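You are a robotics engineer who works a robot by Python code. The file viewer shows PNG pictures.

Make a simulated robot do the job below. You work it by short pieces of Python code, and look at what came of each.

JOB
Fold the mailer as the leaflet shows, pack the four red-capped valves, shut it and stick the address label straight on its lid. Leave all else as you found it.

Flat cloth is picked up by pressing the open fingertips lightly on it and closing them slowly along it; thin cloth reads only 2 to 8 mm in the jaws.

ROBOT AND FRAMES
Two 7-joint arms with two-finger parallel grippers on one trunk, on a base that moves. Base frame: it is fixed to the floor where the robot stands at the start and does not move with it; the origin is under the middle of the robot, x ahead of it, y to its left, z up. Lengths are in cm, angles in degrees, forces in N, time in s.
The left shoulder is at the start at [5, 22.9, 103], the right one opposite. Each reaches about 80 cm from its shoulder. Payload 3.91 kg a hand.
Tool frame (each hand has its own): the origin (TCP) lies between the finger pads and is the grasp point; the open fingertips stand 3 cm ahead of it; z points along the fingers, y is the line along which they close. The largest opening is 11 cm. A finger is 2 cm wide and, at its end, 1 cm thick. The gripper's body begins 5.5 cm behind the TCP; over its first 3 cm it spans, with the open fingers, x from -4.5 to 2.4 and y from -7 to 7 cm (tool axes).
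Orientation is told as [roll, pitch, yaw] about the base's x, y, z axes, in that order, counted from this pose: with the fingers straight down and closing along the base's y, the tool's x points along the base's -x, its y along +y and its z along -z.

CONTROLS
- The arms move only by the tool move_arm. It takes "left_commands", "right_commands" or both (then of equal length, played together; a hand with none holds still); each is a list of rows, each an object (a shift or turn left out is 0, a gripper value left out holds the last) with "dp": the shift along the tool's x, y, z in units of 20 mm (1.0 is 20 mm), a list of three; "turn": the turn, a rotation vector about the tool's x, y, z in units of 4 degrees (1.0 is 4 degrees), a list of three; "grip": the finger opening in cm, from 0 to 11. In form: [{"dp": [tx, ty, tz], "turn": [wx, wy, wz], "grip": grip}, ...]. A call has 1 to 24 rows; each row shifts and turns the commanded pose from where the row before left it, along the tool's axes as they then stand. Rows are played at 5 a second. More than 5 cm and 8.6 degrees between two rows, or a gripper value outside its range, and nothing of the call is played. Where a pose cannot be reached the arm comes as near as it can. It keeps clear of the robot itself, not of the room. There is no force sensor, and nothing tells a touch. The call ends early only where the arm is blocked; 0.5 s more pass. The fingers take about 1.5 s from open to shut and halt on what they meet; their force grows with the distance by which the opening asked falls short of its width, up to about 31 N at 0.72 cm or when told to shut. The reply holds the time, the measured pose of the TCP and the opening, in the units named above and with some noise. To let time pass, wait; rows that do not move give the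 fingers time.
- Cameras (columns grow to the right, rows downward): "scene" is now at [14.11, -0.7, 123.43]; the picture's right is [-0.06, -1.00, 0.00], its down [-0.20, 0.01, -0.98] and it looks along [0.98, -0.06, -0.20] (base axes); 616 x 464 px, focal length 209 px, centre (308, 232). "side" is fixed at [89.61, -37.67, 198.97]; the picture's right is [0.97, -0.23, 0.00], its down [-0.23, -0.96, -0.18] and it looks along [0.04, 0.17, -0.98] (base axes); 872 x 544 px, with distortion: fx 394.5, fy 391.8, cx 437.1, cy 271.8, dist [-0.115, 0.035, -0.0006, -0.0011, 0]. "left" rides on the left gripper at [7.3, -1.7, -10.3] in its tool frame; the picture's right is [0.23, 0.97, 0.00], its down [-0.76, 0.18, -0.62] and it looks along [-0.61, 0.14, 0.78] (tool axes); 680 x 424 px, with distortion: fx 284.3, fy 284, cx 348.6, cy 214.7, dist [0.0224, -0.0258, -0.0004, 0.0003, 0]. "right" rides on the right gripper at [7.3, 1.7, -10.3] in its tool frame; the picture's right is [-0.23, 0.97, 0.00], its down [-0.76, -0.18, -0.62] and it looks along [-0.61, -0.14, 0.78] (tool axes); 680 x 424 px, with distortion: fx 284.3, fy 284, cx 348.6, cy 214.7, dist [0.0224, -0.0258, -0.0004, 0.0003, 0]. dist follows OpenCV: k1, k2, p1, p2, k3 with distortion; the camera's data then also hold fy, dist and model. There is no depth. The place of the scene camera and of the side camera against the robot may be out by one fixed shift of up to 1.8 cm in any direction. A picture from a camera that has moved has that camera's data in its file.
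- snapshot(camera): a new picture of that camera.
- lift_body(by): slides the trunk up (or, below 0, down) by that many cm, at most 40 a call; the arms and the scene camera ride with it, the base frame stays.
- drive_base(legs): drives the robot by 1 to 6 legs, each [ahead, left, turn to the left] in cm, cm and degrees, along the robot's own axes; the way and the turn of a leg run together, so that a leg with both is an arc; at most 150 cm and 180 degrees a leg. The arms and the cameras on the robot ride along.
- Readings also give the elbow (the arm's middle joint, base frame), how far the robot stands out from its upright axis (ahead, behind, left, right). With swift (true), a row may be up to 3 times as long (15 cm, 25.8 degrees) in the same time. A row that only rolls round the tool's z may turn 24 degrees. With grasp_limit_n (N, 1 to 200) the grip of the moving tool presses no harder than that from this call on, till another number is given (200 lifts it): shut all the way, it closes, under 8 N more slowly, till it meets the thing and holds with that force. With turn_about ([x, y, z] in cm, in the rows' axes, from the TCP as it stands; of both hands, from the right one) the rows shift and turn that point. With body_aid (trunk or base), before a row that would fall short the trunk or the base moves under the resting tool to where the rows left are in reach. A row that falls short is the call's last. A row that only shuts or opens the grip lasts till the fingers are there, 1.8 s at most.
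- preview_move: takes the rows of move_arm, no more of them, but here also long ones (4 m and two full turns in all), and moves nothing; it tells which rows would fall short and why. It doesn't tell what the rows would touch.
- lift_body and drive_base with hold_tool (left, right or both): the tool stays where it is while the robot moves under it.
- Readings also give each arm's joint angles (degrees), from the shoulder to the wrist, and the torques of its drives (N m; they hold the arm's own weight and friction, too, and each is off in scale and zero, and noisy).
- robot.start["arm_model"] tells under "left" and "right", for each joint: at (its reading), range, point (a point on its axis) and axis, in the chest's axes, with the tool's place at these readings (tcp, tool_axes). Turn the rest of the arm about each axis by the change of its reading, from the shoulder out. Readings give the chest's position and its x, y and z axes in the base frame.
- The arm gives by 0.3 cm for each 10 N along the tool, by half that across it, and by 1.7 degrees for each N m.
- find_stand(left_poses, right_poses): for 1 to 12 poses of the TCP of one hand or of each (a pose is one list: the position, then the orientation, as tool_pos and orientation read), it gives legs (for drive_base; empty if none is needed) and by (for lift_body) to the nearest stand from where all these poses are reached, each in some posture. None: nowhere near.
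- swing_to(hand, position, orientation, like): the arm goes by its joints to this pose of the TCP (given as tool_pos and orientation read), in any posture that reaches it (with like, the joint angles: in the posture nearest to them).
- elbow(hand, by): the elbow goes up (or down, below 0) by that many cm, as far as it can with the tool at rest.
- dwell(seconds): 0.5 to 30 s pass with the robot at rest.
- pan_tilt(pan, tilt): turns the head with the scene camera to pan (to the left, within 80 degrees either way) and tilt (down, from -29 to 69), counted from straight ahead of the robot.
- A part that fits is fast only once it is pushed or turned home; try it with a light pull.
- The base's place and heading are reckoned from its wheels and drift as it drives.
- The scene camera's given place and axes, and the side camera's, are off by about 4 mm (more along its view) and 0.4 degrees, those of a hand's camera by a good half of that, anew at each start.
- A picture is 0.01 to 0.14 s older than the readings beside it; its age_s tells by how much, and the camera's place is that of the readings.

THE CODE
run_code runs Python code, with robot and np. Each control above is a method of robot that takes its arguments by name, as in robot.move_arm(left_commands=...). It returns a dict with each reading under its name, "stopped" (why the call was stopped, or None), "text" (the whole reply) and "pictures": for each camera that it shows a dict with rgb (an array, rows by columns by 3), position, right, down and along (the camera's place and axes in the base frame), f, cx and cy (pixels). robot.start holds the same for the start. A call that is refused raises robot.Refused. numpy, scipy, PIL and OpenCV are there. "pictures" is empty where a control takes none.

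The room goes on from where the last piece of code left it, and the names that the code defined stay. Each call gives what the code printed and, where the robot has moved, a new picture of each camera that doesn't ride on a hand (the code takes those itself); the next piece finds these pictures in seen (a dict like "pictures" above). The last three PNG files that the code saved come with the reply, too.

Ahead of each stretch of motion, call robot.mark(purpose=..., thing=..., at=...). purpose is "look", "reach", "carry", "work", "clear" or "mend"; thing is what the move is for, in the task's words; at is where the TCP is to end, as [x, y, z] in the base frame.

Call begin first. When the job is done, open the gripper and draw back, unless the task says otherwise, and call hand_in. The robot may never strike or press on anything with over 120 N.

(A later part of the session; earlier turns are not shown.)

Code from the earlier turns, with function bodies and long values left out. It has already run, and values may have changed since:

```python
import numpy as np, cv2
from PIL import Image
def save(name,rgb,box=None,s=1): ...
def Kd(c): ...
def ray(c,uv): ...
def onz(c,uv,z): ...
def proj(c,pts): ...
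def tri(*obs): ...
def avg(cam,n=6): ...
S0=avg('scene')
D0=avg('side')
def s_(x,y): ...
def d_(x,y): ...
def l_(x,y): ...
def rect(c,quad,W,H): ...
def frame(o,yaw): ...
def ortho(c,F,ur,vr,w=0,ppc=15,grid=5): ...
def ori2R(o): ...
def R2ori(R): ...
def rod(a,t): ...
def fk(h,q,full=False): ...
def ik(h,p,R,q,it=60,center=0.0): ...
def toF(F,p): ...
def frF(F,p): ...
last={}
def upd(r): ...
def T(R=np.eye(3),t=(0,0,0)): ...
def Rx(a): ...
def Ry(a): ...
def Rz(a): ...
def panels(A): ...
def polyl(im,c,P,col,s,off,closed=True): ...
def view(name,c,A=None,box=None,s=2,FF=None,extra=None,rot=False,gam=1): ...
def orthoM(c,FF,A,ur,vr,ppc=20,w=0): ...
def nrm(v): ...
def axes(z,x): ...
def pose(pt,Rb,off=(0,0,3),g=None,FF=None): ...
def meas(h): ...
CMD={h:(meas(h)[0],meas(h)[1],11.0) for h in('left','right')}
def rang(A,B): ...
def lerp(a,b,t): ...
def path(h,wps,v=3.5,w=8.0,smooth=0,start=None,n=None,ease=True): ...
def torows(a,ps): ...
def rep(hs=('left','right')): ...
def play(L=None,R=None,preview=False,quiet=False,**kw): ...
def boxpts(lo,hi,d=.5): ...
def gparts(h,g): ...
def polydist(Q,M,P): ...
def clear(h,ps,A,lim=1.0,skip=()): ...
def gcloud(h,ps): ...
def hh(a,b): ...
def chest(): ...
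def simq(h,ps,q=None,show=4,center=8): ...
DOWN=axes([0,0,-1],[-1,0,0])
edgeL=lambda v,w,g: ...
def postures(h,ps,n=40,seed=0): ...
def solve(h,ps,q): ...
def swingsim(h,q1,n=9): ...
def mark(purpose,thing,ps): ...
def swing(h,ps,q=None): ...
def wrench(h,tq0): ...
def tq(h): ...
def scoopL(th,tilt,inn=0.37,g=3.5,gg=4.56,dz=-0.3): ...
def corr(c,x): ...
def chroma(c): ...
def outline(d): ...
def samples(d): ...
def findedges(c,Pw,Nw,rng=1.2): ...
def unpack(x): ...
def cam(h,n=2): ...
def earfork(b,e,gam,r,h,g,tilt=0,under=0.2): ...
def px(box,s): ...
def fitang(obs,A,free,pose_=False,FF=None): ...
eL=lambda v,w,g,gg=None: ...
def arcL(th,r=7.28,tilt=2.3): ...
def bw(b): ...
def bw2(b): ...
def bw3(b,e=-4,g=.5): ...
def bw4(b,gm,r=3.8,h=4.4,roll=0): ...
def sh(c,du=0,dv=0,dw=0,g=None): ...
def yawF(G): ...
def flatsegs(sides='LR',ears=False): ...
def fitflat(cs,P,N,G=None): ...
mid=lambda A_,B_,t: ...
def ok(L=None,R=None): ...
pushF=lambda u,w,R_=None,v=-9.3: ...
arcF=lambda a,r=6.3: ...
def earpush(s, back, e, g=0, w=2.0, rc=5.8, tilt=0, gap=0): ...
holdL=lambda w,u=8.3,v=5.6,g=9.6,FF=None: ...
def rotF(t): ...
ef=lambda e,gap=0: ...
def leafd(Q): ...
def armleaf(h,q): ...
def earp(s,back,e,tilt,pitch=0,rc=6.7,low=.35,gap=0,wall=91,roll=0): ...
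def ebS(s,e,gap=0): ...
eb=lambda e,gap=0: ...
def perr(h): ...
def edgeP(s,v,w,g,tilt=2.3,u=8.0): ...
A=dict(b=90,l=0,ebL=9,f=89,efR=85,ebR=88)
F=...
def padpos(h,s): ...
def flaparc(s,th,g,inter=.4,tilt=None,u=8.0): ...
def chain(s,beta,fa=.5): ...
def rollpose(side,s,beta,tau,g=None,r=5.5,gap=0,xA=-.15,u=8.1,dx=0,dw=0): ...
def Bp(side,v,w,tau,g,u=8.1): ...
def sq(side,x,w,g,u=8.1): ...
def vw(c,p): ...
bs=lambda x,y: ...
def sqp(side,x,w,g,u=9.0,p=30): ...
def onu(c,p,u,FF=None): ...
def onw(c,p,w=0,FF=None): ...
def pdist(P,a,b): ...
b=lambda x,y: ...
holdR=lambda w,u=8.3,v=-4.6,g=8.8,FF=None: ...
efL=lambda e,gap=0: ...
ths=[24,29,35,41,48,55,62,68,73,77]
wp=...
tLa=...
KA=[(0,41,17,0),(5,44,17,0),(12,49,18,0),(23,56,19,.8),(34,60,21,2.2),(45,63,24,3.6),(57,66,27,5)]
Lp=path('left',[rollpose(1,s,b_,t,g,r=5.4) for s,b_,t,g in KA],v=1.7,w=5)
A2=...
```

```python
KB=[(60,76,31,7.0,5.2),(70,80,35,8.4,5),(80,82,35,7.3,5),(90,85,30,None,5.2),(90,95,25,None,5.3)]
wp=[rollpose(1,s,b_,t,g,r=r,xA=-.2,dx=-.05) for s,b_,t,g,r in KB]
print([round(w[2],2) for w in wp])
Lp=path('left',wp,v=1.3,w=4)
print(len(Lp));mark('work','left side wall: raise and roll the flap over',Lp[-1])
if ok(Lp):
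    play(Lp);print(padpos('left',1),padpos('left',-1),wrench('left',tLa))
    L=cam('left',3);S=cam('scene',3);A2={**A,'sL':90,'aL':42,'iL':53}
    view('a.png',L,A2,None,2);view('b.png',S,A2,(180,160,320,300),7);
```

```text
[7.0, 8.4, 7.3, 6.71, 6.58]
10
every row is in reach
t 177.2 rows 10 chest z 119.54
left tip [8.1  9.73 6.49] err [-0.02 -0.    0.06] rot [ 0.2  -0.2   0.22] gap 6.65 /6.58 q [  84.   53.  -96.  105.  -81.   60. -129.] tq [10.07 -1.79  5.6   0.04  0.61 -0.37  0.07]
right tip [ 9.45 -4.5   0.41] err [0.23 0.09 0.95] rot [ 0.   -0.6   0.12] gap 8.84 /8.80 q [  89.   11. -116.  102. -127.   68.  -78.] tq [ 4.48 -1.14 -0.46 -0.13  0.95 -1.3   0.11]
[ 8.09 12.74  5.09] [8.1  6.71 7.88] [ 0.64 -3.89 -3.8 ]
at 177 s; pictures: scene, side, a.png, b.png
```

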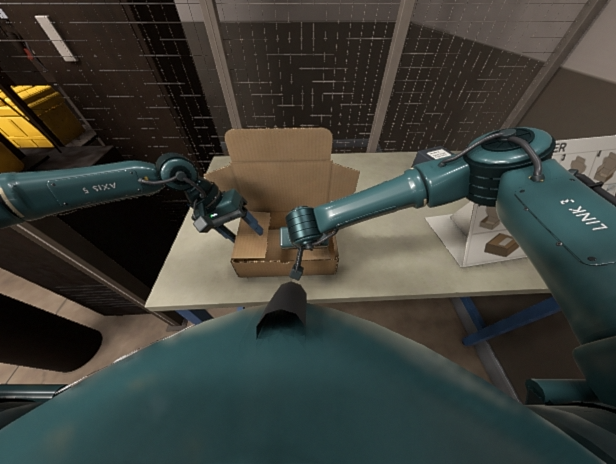

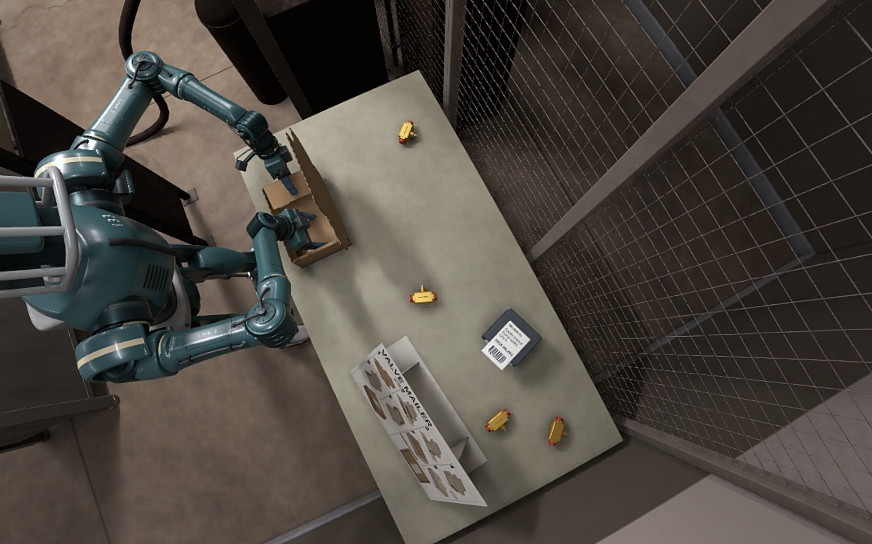

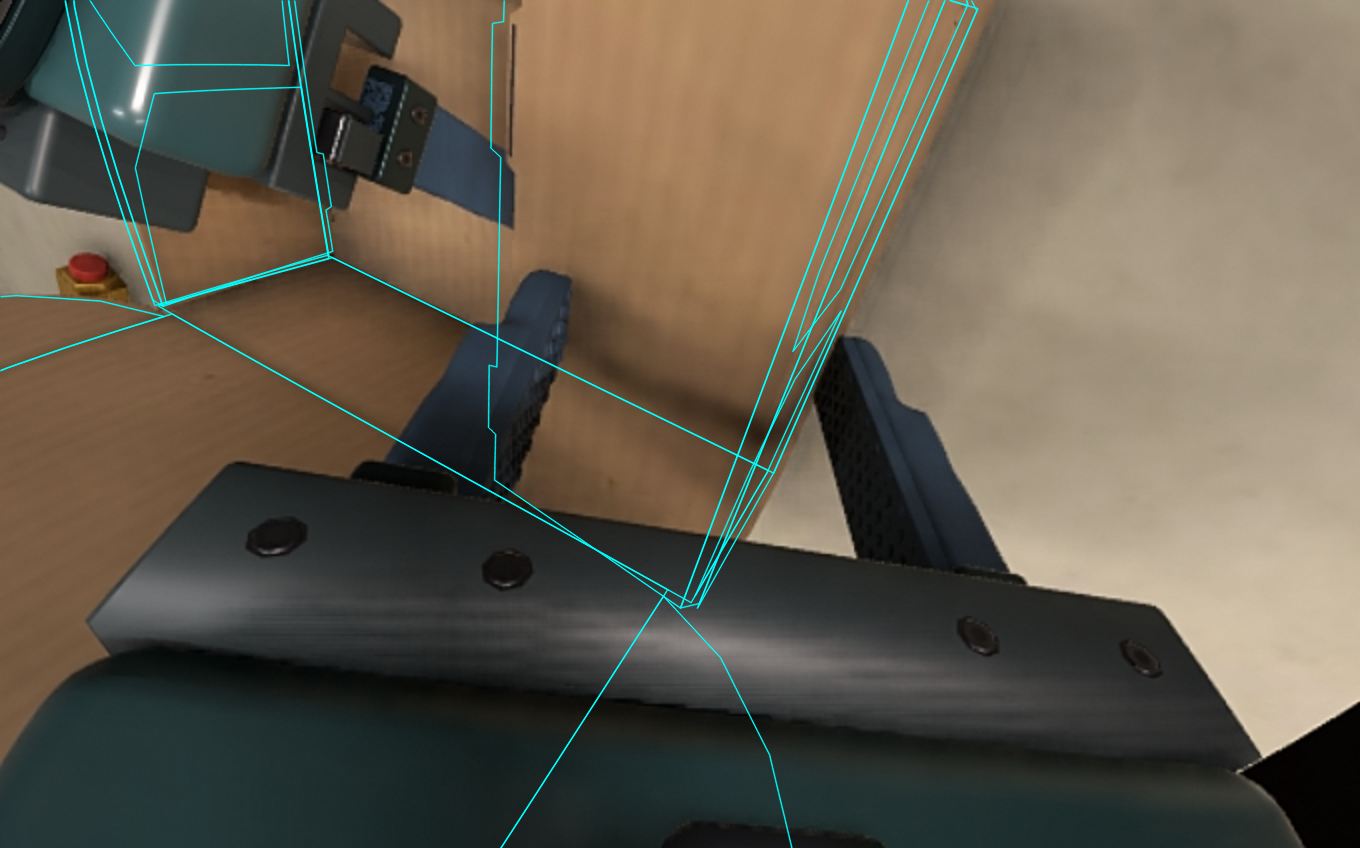

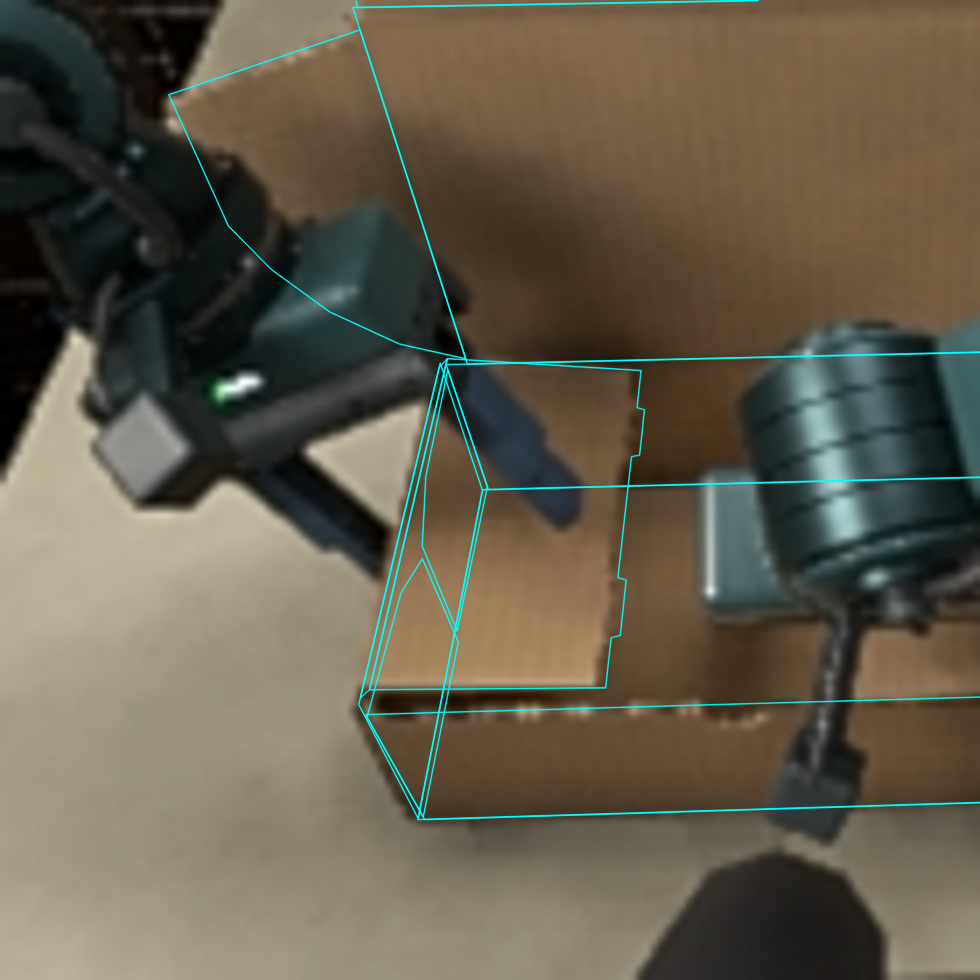

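```python
def rollp(side,beta,tau,p,r=5.4,u=8.1,xA=-.2,dx=-.05):
    ps=rollpose(side,90,beta,tau,None,r=r,xA=xA,dx=dx,u=u);g=ps[2]
    pt=toF(F,ps[0]+ps[1]@np.array([1,-side*g/2,3]))
    return pose(pt,Ry(-p)@Rx(-side*tau)@DOWN,(1,-side*g/2,3),g)
KC=[(104,21,0,5.4,8.1),(114,17,0,5.4,8.1),(126,13,3,5.4,8.2),(138,9,9,5.5,8.4),(150,6,16,5.7,8.8),(160,3,23,5.9,9.1),(168,1,28,6.1,9.3)]
wp=[rollp(1,b_,t,p,r,u) for b_,t,p,r,u in KC]+[sqp(1,.2,1.9,1.1,8.3),sqp(1,.2,1.9,.5,8.3)]
for (b_,*_),w in zip(KC+[(178,),(180,)],wp): print(b_,toF(F,w[0]+3*w[1][:,2]),round(w[2],2),clear('left',w,{**A,'sL':90,'aL':b_*.33,'iL':b_*.67},.8,skip=('sL','iL','efL','ebL')),hh(w,CMD['right']))
Lp=path('left',wp[:-1],v=1.2,w=5)+[wp[-1],wp[-1]]
print(len(Lp));good=ok(Lp)
```

```text
104 [8.1  9.71 5.79] 6.4 {} 4.5
114 [8.1  9.84 5.13] 5.98 {} 4.7
126 [ 8.23 10.1   4.41] 5.34 {} 5.2
138 [ 8.44 10.42  3.77] 4.61 {} 5.0
150 [ 8.82 10.82  3.12] 3.78 {'fing+:aL': 0.77} 4.9
160 [ 9.05 11.23  2.68] 2.95 {'fing+:aL': 0.54} 4.8
168 [ 9.19 11.6   2.33] 2.2 {'fing+:aL': 0.35, 'body:aL': 0.52} 4.8
178 [ 9.17 12.25  2.4 ] 1.1 {'fing+:aL': 0.35, 'fing-:aL': 0.2, 'body:aL': 0.41} 5.3
180 [ 9.17 12.25  2.4 ] 0.5 {'fing+:aL': 0.05, 'fing-:aL': 0.02, 'body:aL': 0.41} 5.3
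13
every row is in reach
at 177 s; pictures: scene, side
```

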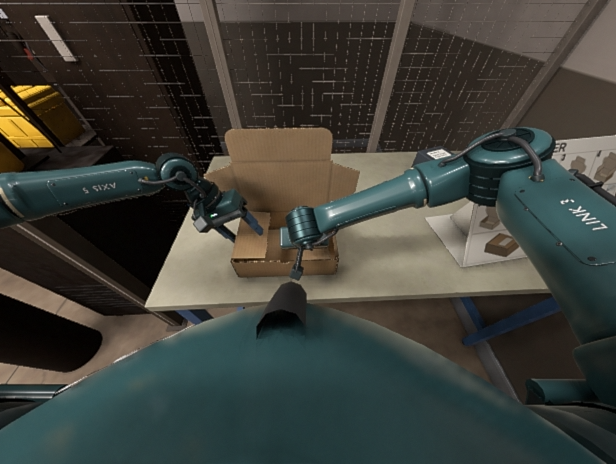

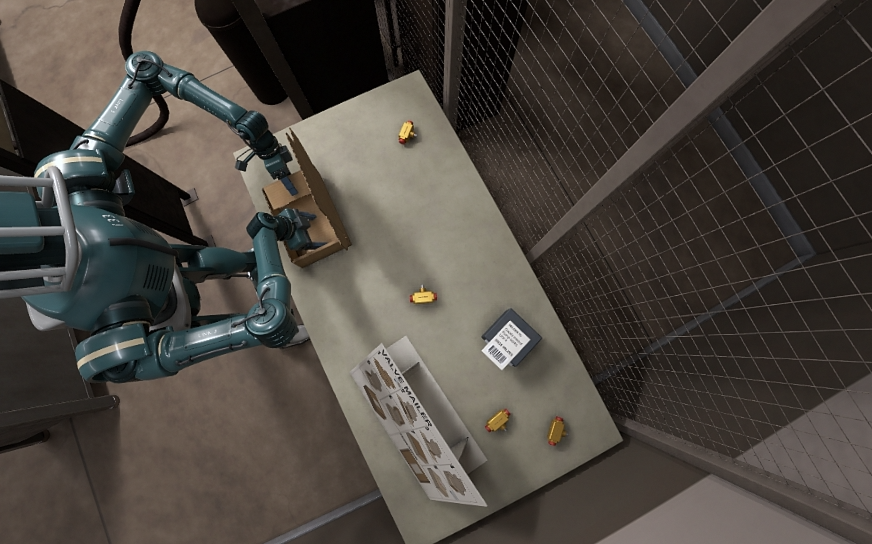

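```python
mark('work','left side wall: roll the flap down over the ears',Lp[-1])
play(Lp);print(padpos('left',1),padpos('left',-1),wrench('left',tLa));tLb=np.array(last['left_joint torques'])
L=cam('left',5);view('a.png',L,None,(260,60,490,290),5,gam=.7,rot=True);
```

```text
t 180.2 rows 13 chest z 119.54
left tip [ 9.03 12.25  2.62] err [-0.15  0.    0.21] rot [ 0.09 -0.3  -0.13] gap 0.91 /0.50 q [  83.   47. -109.  122. -139.   71.  -89.] tq [ 8.86 -2.86  5.19  0.13 -0.09 -0.83  0.01]
right tip [ 9.47 -4.52  0.42] err [0.25 0.08 0.95] rot [-0.   -0.7  -0.08] gap 8.84 /8.80 q [  89.   11. -116.  102. -127.   68.  -78.] tq [ 4.48 -1.55 -0.18  0.1   1.01 -1.32  0.09]
[ 9.04 12.71  2.62] [ 9.03 11.8   2.62] [ 4.35 -4.55 -6.34]
at 181 s; pictures: scene, side, a.png
```

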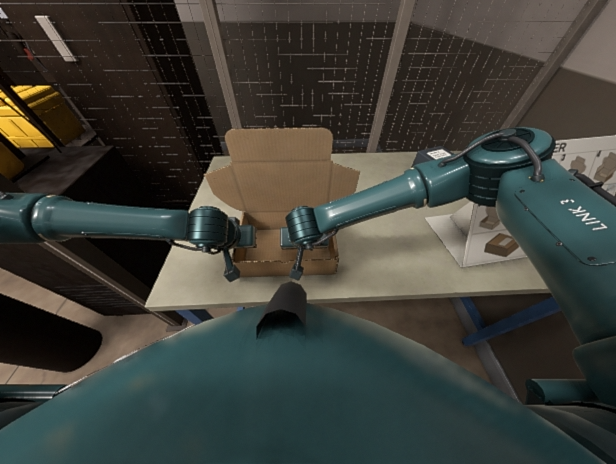

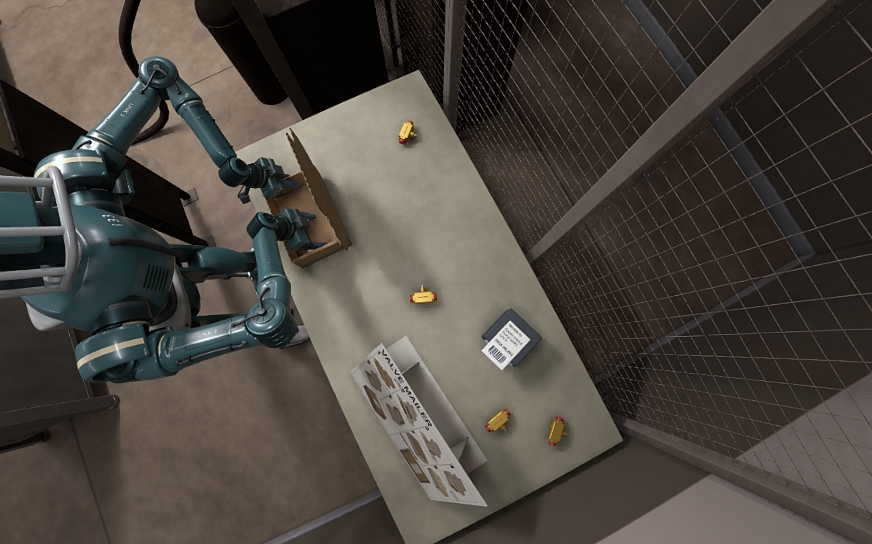

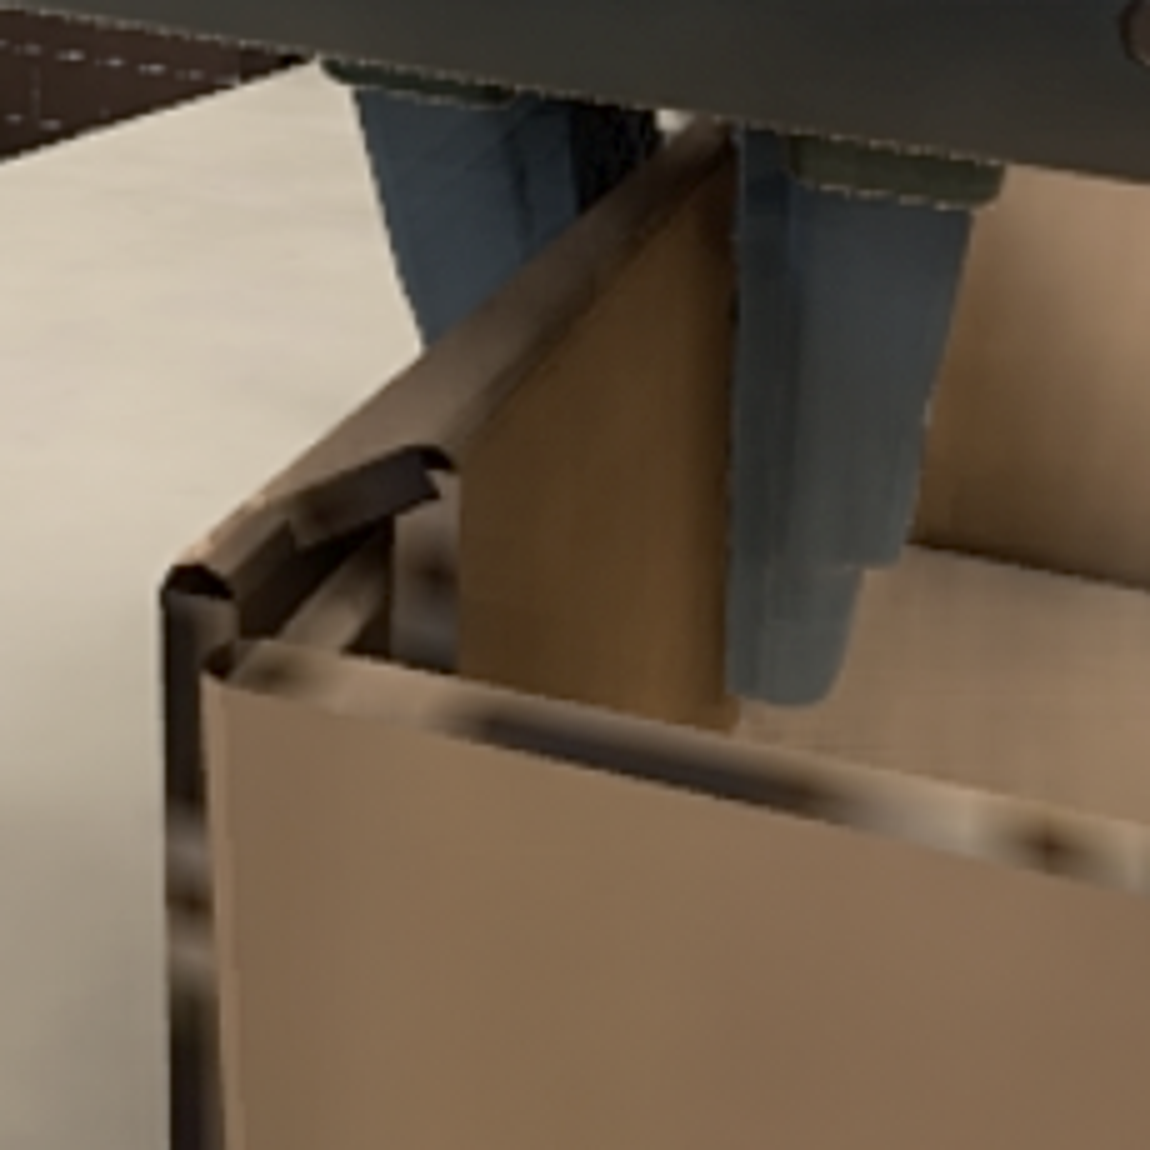

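```python
goal=sqp(1,.2,-.3,.81,8.3);mark('work','left side wall: press the tabs into their slots',goal)
st=sqp(1,.2,1.9,.81,8.3)
play([st]+path('left',[goal],v=.45,start=st));print(padpos('left',1),padpos('left',-1),wrench('left',tLa))
L=cam('left',4);view('a.png',L,None,(330,100,510,280),5,gam=.7,rot=True);
```

```text
t 182.6 rows 8 chest z 119.69
left tip [ 9.12 12.33  1.39] err [-0.02  0.07  1.2 ] rot [0.09 0.5  0.17] gap 1.05 /0.81 q [  83.   46. -110.  121. -139.   69.  -88.] tq [ 0.99 -4.66 -1.41 -1.01  1.07 -2.02  0.07]
right tip [ 9.47 -4.53  0.42] err [0.23 0.07 0.95] rot [ 0.   -1.    0.02] gap 8.84 /8.80 q [  89.   11. -116.  102. -127.   68.  -78.] tq [ 4.75 -1.15 -0.12  1.17  1.26 -1.33  0.07]
[ 9.12 12.85  1.39] [ 9.13 11.8   1.39] [ 10.09  -9.71 -31.  ]
at 183 s; pictures: scene, side, a.png
```

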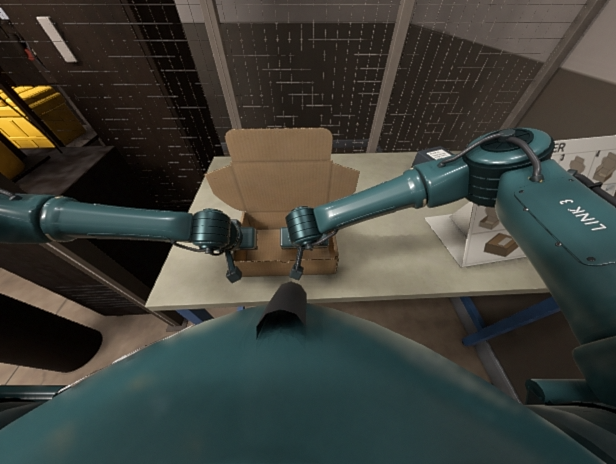

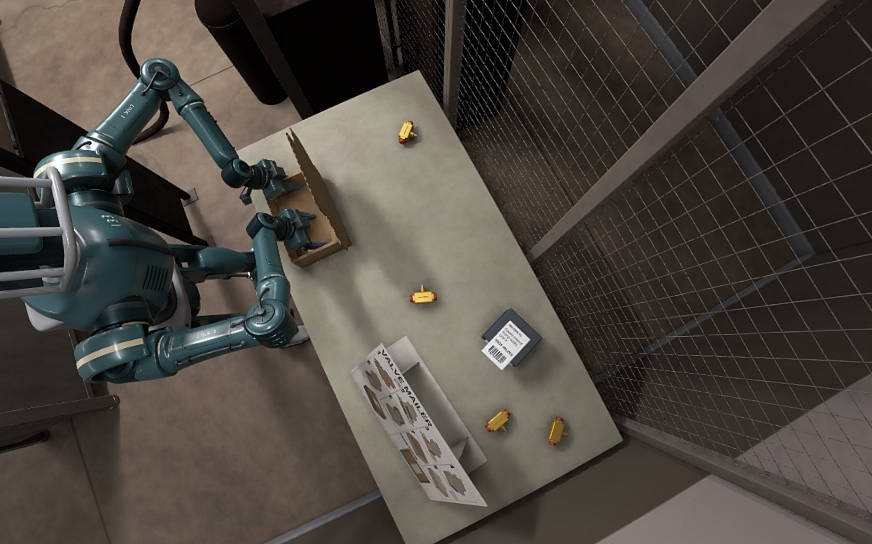

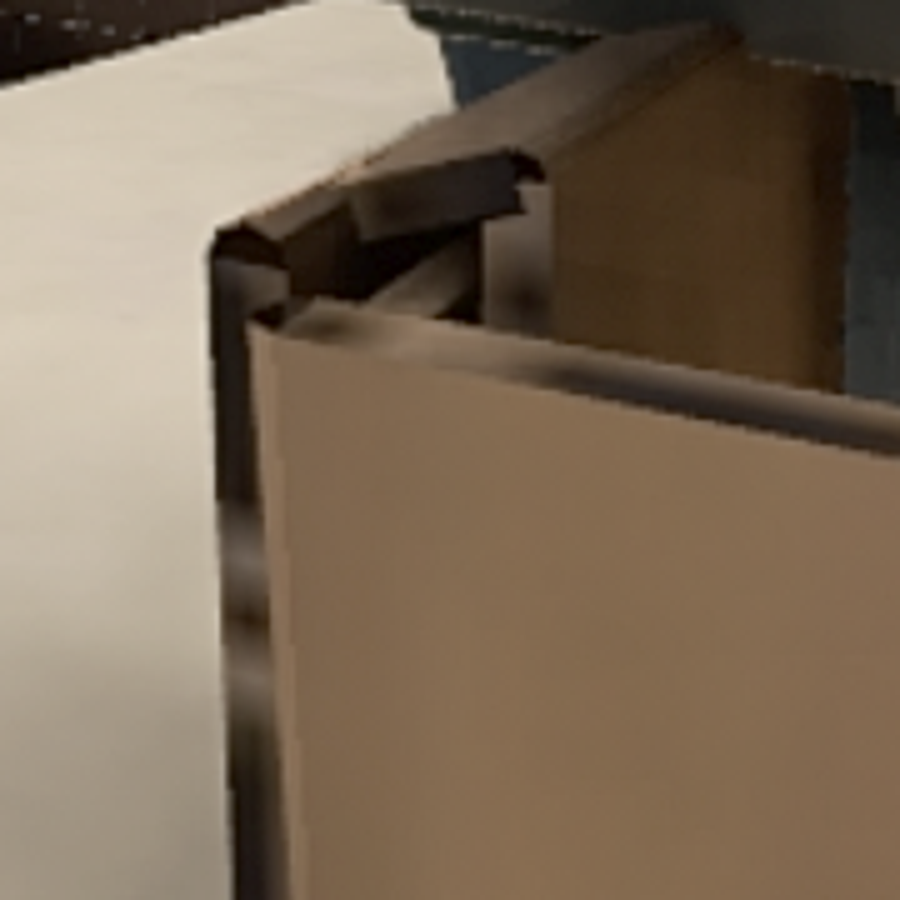

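```python
ims=[view(None,L,None,(350,130,490,280),4,gam=.7,rot=True)]
goal=sqp(1,.05,1.05,.35,8.3);mark('work','left side wall: bring the tabs over their slots',goal)
play([sqp(1,.15,.4,.81,8.3),sqp(1,.1,1.05,.81,8.3),sqp(1,.05,1.05,.5,8.3),goal,goal],quiet=True);rep(['left']);print(padpos('left',1),padpos('left',-1),wrench('left',tLa))
L=cam('left',4);ims.append(view(None,L,None,(350,130,490,280),4,gam=.7,rot=True))
goal=sqp(1,.05,-.3,.75,8.3);mark('work','left side wall: press the tabs into their slots',goal)
st=sqp(1,.05,1.05,.75,8.3)
play([st]+path('left',[goal],v=.45,start=st,ease=False),quiet=True);rep(['left']);print(padpos('left',1),padpos('left',-1),wrench('left',tLa))
L=cam('left',4);ims.append(view(None,L,None,(350,130,490,280),4,gam=.7,rot=True))
Image.fromarray(np.hstack(ims)).save('a.png')
```

```text
left tip [ 9.05 12.32  1.52] err [-0.07 -0.08 -0.01] rot [0.09 1.   0.07] gap 0.88 /0.35 q [  83.   46. -110.  121. -139.   69.  -88.] tq [10.57 -0.35  5.76  0.04 -0.72 -0.06  0.06]
[ 9.05 12.76  1.52] [ 9.05 11.88  1.52] [ 4.13 -0.89 -1.39]
left tip [ 9.13 12.27  1.46] err [-0.01 -0.14  1.27] rot [0.17 0.5  0.02] gap 0.99 /0.75 q [  83.   46. -110.  121. -139.   69.  -88.] tq [ 0.55 -2.99 -2.5  -1.53  1.3  -1.18  0.05]
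[ 9.13 12.77  1.46] [ 9.13 11.78  1.46] [  8.76  -5.81 -30.79]
at 185 s; pictures: scene, side, a.png
```

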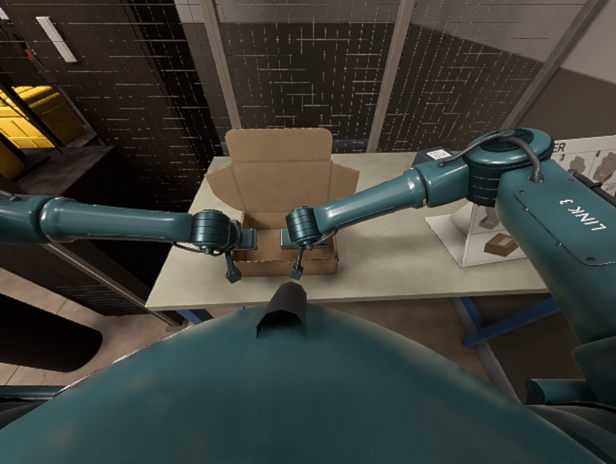

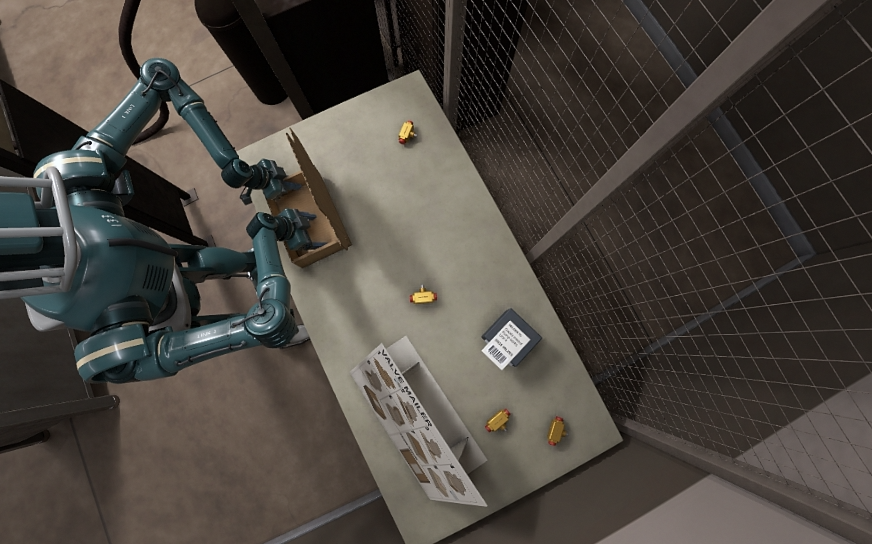

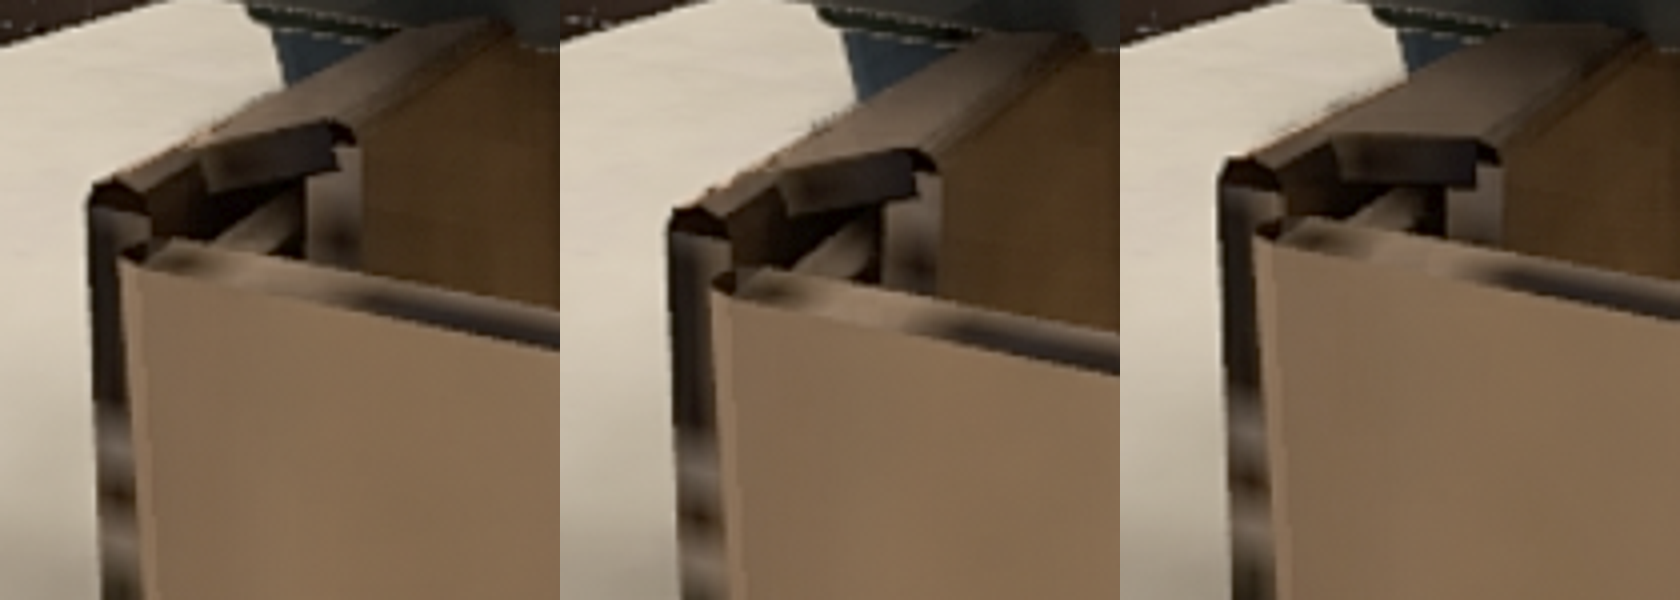

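```python
D=cam('side',10);S=cam('scene',6)
VP=[(407,132),(423,296),(498,420),(556,431)]
ims=[view(None,D,None,(x-22,y-22,x+22,y+22),9) for x,y in VP]
Image.fromarray(np.hstack(ims)).save('a.png')
view('b.png',D,None,(470,295,560,385),10)
for p in VP: print(onw(D,p,1.5),frF(F,onw(D,p,1.5)))
print({k:v for k,v in last.items() if k not in('pictures','text') and 'joint' not in k})
for p in [(234,153),(419,70),(622,441),(405,543)]: print('table',onw(D,p,-.19))
print(toF(F,np.array([*last['chest position']])))
```

```text
[46.88 13.32  1.5 ] [95.06 27.49 86.78]
[ 28.97 -36.32   1.5 ] [ 88.1  -24.83  86.78]
[ 32.65 -76.94   1.5 ] [100.34 -63.74  86.78]
[ 45.83 -87.01   1.5 ] [115.36 -70.77  86.78]
{'stopped': None, 't': 185.3, 'left_tool_pos': [56.95, 18.11, 89.35], 'left_orientation': [0.2, -29.5, 12.2], 'left_finger_gap': 0.99, 'left_elbow': [36.17, 41.58, 116.13], 'right_tool_pos': [60.79, 1.74, 88.3], 'right_orientation': [0.1, -27.9, 12.3], 'right_finger_gap': 8.84, 'right_elbow': [56.36, -26.69, 118.35], 'trunk travel left (down, up)': [-41.6, 8.7], 'robot x, y, heading': [16.39, -6.42, 9.8], 'stands out': [47.6, 29.5, 50.5, 33.1], 'chest position': [16.09, -6.36, 119.58], 'chest axes': [[0.9852, 0.1714, 0.0041], [-0.1714, 0.9852, 0.0007], [-0.0039, -0.0014, 1.0]], 'head pan, tilt': [0.1, 50.0], 'arm_model': {'left': {'at': [111.5, 12.61, -77.4, 69.46, -75.16, 112.86, -117.69], 'range': [[-66.0, 170.0], [-23.0, 147.0], [-147.0, 147.0], [2.0, 144.0], [-164.0, 164.0], [-115.0, 115.0], [-172.0, 172.0]], 'point': [[5.0, 16.46, 0.0], [5.0, 22.9, 0.0], [13.44, 24.93, 3.33], [33.38, 27.76, 11.65], [39.12, 21.01, 15.85], [47.88, 4.38, 23.78], [47.88, 4.38, 18.28]], 'axis': [[0.0, -1.0, 0.0], [-0.3665, 0.0, 0.9304], [-0.908, -0.2183, -0.3577], [0.402, -0.2129, -0.8905], [-0.4293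, 0.8153, -0.3887], [0.8848, 0.466, 0.0003], [-0.0004, 0.0001, 1.0]], 'slides': [False, False, False, False, False, False, False], 'tcp': [47.89, 4.38, 4.78], 'tool_axes': [[-1.0, -0.0015, -0.0004], [-0.0015, 1.0, -0.0001], [0.0004, -0.0001, -1.0]], 'A': array([[ 0.  , -1.  ,  0.  ],
       [-0.37,  0.  ,  0.93],
       [-0.91, -0.22, -0.36],
       [ 0.4 , -0.21, -0.89],
       [-0.43,  0.82, -0.39],
       [ 0.88,  0.47,  0.  ],
       [-0.  ,  0.  ,  1.  ]]), 'P': array([[ 5.  , 16.46,  0.  ],
       [ 5.  , 22.9 ,  0.  ],
       [13.44, 24.93,  3.33],
       [33.38, 27.76, 11.65],
       [39.12, 21.01, 15.85],
       [47.88,  4.38, 23.78],
       [47.88,  4.38, 18.28]]), 'q0': array([ 111.5 ,   12.61,  -77.4 ,   69.46,  -75.16,  112.86, -117.69]), 'rg': array([[ -66.,  170.],
       [ -23.,  147.],
       [-147.,  147.],
       [   2.,  144.],
       [-164.,  164.],
       [-115.,  115.],
       [-172.,  172.]]), 'Rt': array([[-1., -0.,  0.],
       [-0.,  1., -0.],
       [-0., -0., -1.]])}, 'right': {'at': [-3.59, 126.0, 35.82, 98.41, -47.14, 109.37, -150.89], 'range': [[-66.0, 170.0], [-23.0, 147.0], [-147.0, 147.0], [2.0, 144.0], [-164.0, 164.0], [-115.0, 115.0], [-172.0, 172.0]], 'point': [[5.0, -16.46, 0.0], [5.0, -22.9, 0.0], [5.34, -30.42, 5.46], [7.82, -47.29, 19.03], [16.05, -44.39, 23.5], [32.87, -35.03, 30.26], [32.87, -35.04, 24.76]], 'axis': [[0.0, -1.0, 0.0], [-0.998, 0.0, 0.0626], [0.0368, -0.809, 0.5867], [-0.543, 0.4767, 0.6913], [0.8245, 0.4586, 0.3314], [-0.4859, 0.874, -0.0004], [-0.0001, -0.0006, -1.0]], 'slides': [False, False, False, False, False, False, False], 'tcp': [32.87, -35.04, 11.26], 'tool_axes': [[-1.0, 0.0007, 0.0001], [0.0007, 1.0, -0.0006], [-0.0001, -0.0006, -1.0]], 'A': array([[ 0.  , -1.  ,  0.  ],
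       [-1.  ,  0.  ,  0.06],
       [ 0.04, -0.81,  0.59],
       [-0.54,  0.48,  0.69],
       [ 0.82,  0.46,  0.33],
       [-0.49,  0.87, -0.  ],
       [-0.  , -0.  , -1.  ]]), 'P': array([[  5.  , -16.46,   0.  ],
       [  5.  , -22.9 ,   0.  ],
       [  5.34, -30.42,   5.46],
       [  7.82, -47.29,  19.03],
       [ 16.05, -44.39,  23.5 ],
       [ 32.87, -35.03,  30.26],
       [ 32.87, -35.04,  24.76]]), 'q0': array([  -3.59,  126.  ,   35.82,   98.41,  -47.14,  109.37, -150.89]), 'rg': array([[ -66.,  170.],
       [ -23.,  147.],
       [-147.,  147.],
       [   2.,  144.],
       [-164.,  164.],
       [-115.,  115.],
       [-172.,  172.]]), 'Rt': array([[-1.,  0., -0.],
       [ 0.,  1., -0.],
       [ 0., -0., -1.]])}}}
table [-6.57 33.28 -0.19]
table [60.73 34.06 -0.19]
table [ 61.94 -99.01  -0.19]
table [ -5.3  -96.42  -0.19]
[-37.47  -2.96  34.3 ]
at 185 s; pictures: a.png, b.png
```

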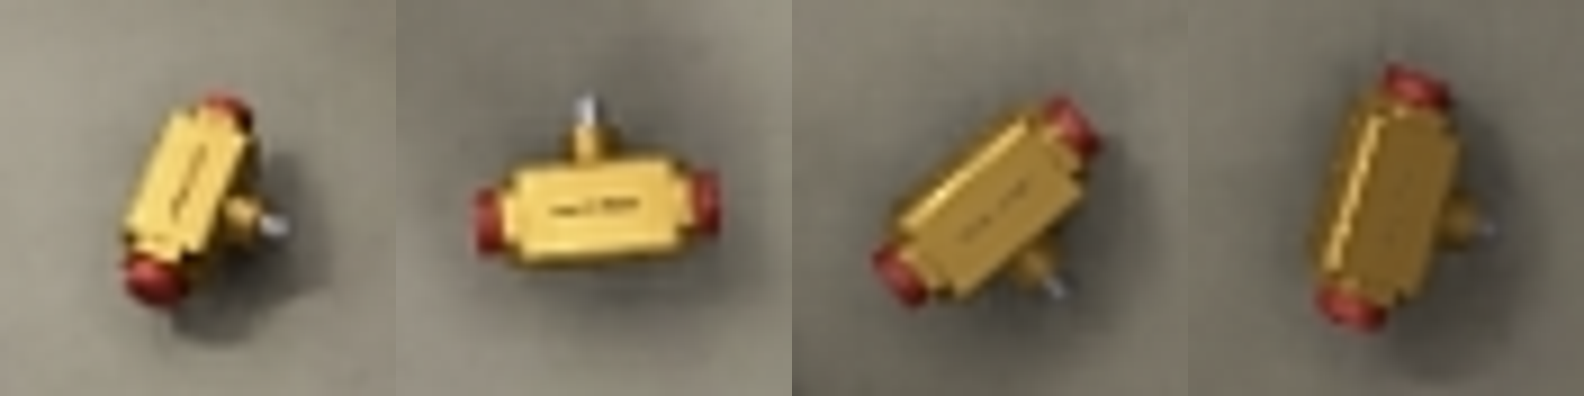

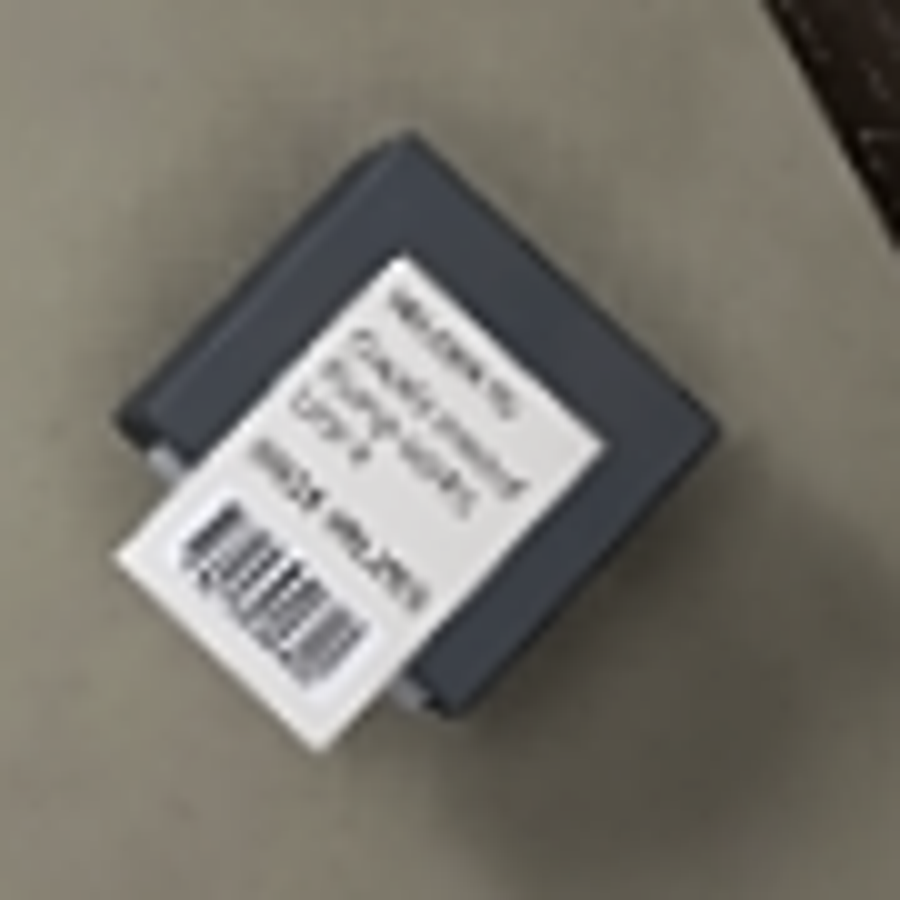

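```python
print({k:v for k,v in robot.start.items() if k not in('pictures','text','arm_model') and 'joint' not in k})
print(robot.start['text'][:1500])
view('a.png',D0,None,(0,100,400,544),3,gam=.6);view('b.png',D,None,(0,0,450,544),2.5,gam=.6);view('c.png',S0,None,None,2.3,gam=.6);
```

```text
{'stopped': None, 't': 0.0, 'left_tool_pos': [47.93, 4.39, 107.69], 'left_orientation': [0.0, 0.0, 0.2], 'left_finger_gap': 11.0, 'left_elbow': [33.36, 27.89, 114.64], 'right_tool_pos': [32.91, -35.01, 114.23], 'right_orientation': [0.0, 0.1, -0.1], 'right_finger_gap': 10.98, 'right_elbow': [7.8, -47.27, 121.97], 'trunk travel left (down, up)': [-25.0, 25.3], 'robot x, y, heading': [0.23, 0.29, -0.1], 'stands out': [52.5, 29.5, 34.6, 54.6], 'chest position': [-0.02, 0.14, 102.99], 'chest axes': [[1.0, 0.0, 0.0], [0.0, 1.0, 0.0], [0.0, 0.0, 1.0]], 'head pan, tilt': [-3.6, 11.3]}
t: 0.0
left_tool_pos: [47.93, 4.39, 107.69]
left_orientation: [0.0, 0.0, 0.2]
left_finger_gap: 11.0
left_joint angles: [111.5, 12.6, -77.4, 69.5, -75.2, 112.9, -117.7]
left_joint torques: [13.87, -0.58, 5.54, -1.99, 0.32, 0.15, 0.0]
left_elbow: [33.36, 27.89, 114.64]
right_tool_pos: [32.91, -35.01, 114.23]
right_orientation: [0.0, 0.1, -0.1]
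right_finger_gap: 10.98
right_joint angles: [-3.6, 126.0, 35.8, 98.4, -47.1, 109.4, -150.9]
right_joint torques: [5.87, 7.39, 3.65, -3.79, 0.06, 0.04, 0.04]
right_elbow: [7.8, -47.27, 121.97]
trunk travel left (down, up): [-25.0, 25.3]
robot x, y, heading: [0.23, 0.29, -0.1]
stands out: [52.5, 29.5, 34.6, 54.6]
chest position: [-0.02, 0.14, 102.99]
chest axes: [[1.0, 0.0, 0.0], [0.0, 1.0, 0.0], [0.0, 0.0, 1.0]]
head pan, tilt: [-3.6, 11.3]
at 185 s; pictures: a.png, b.png, c.png
```

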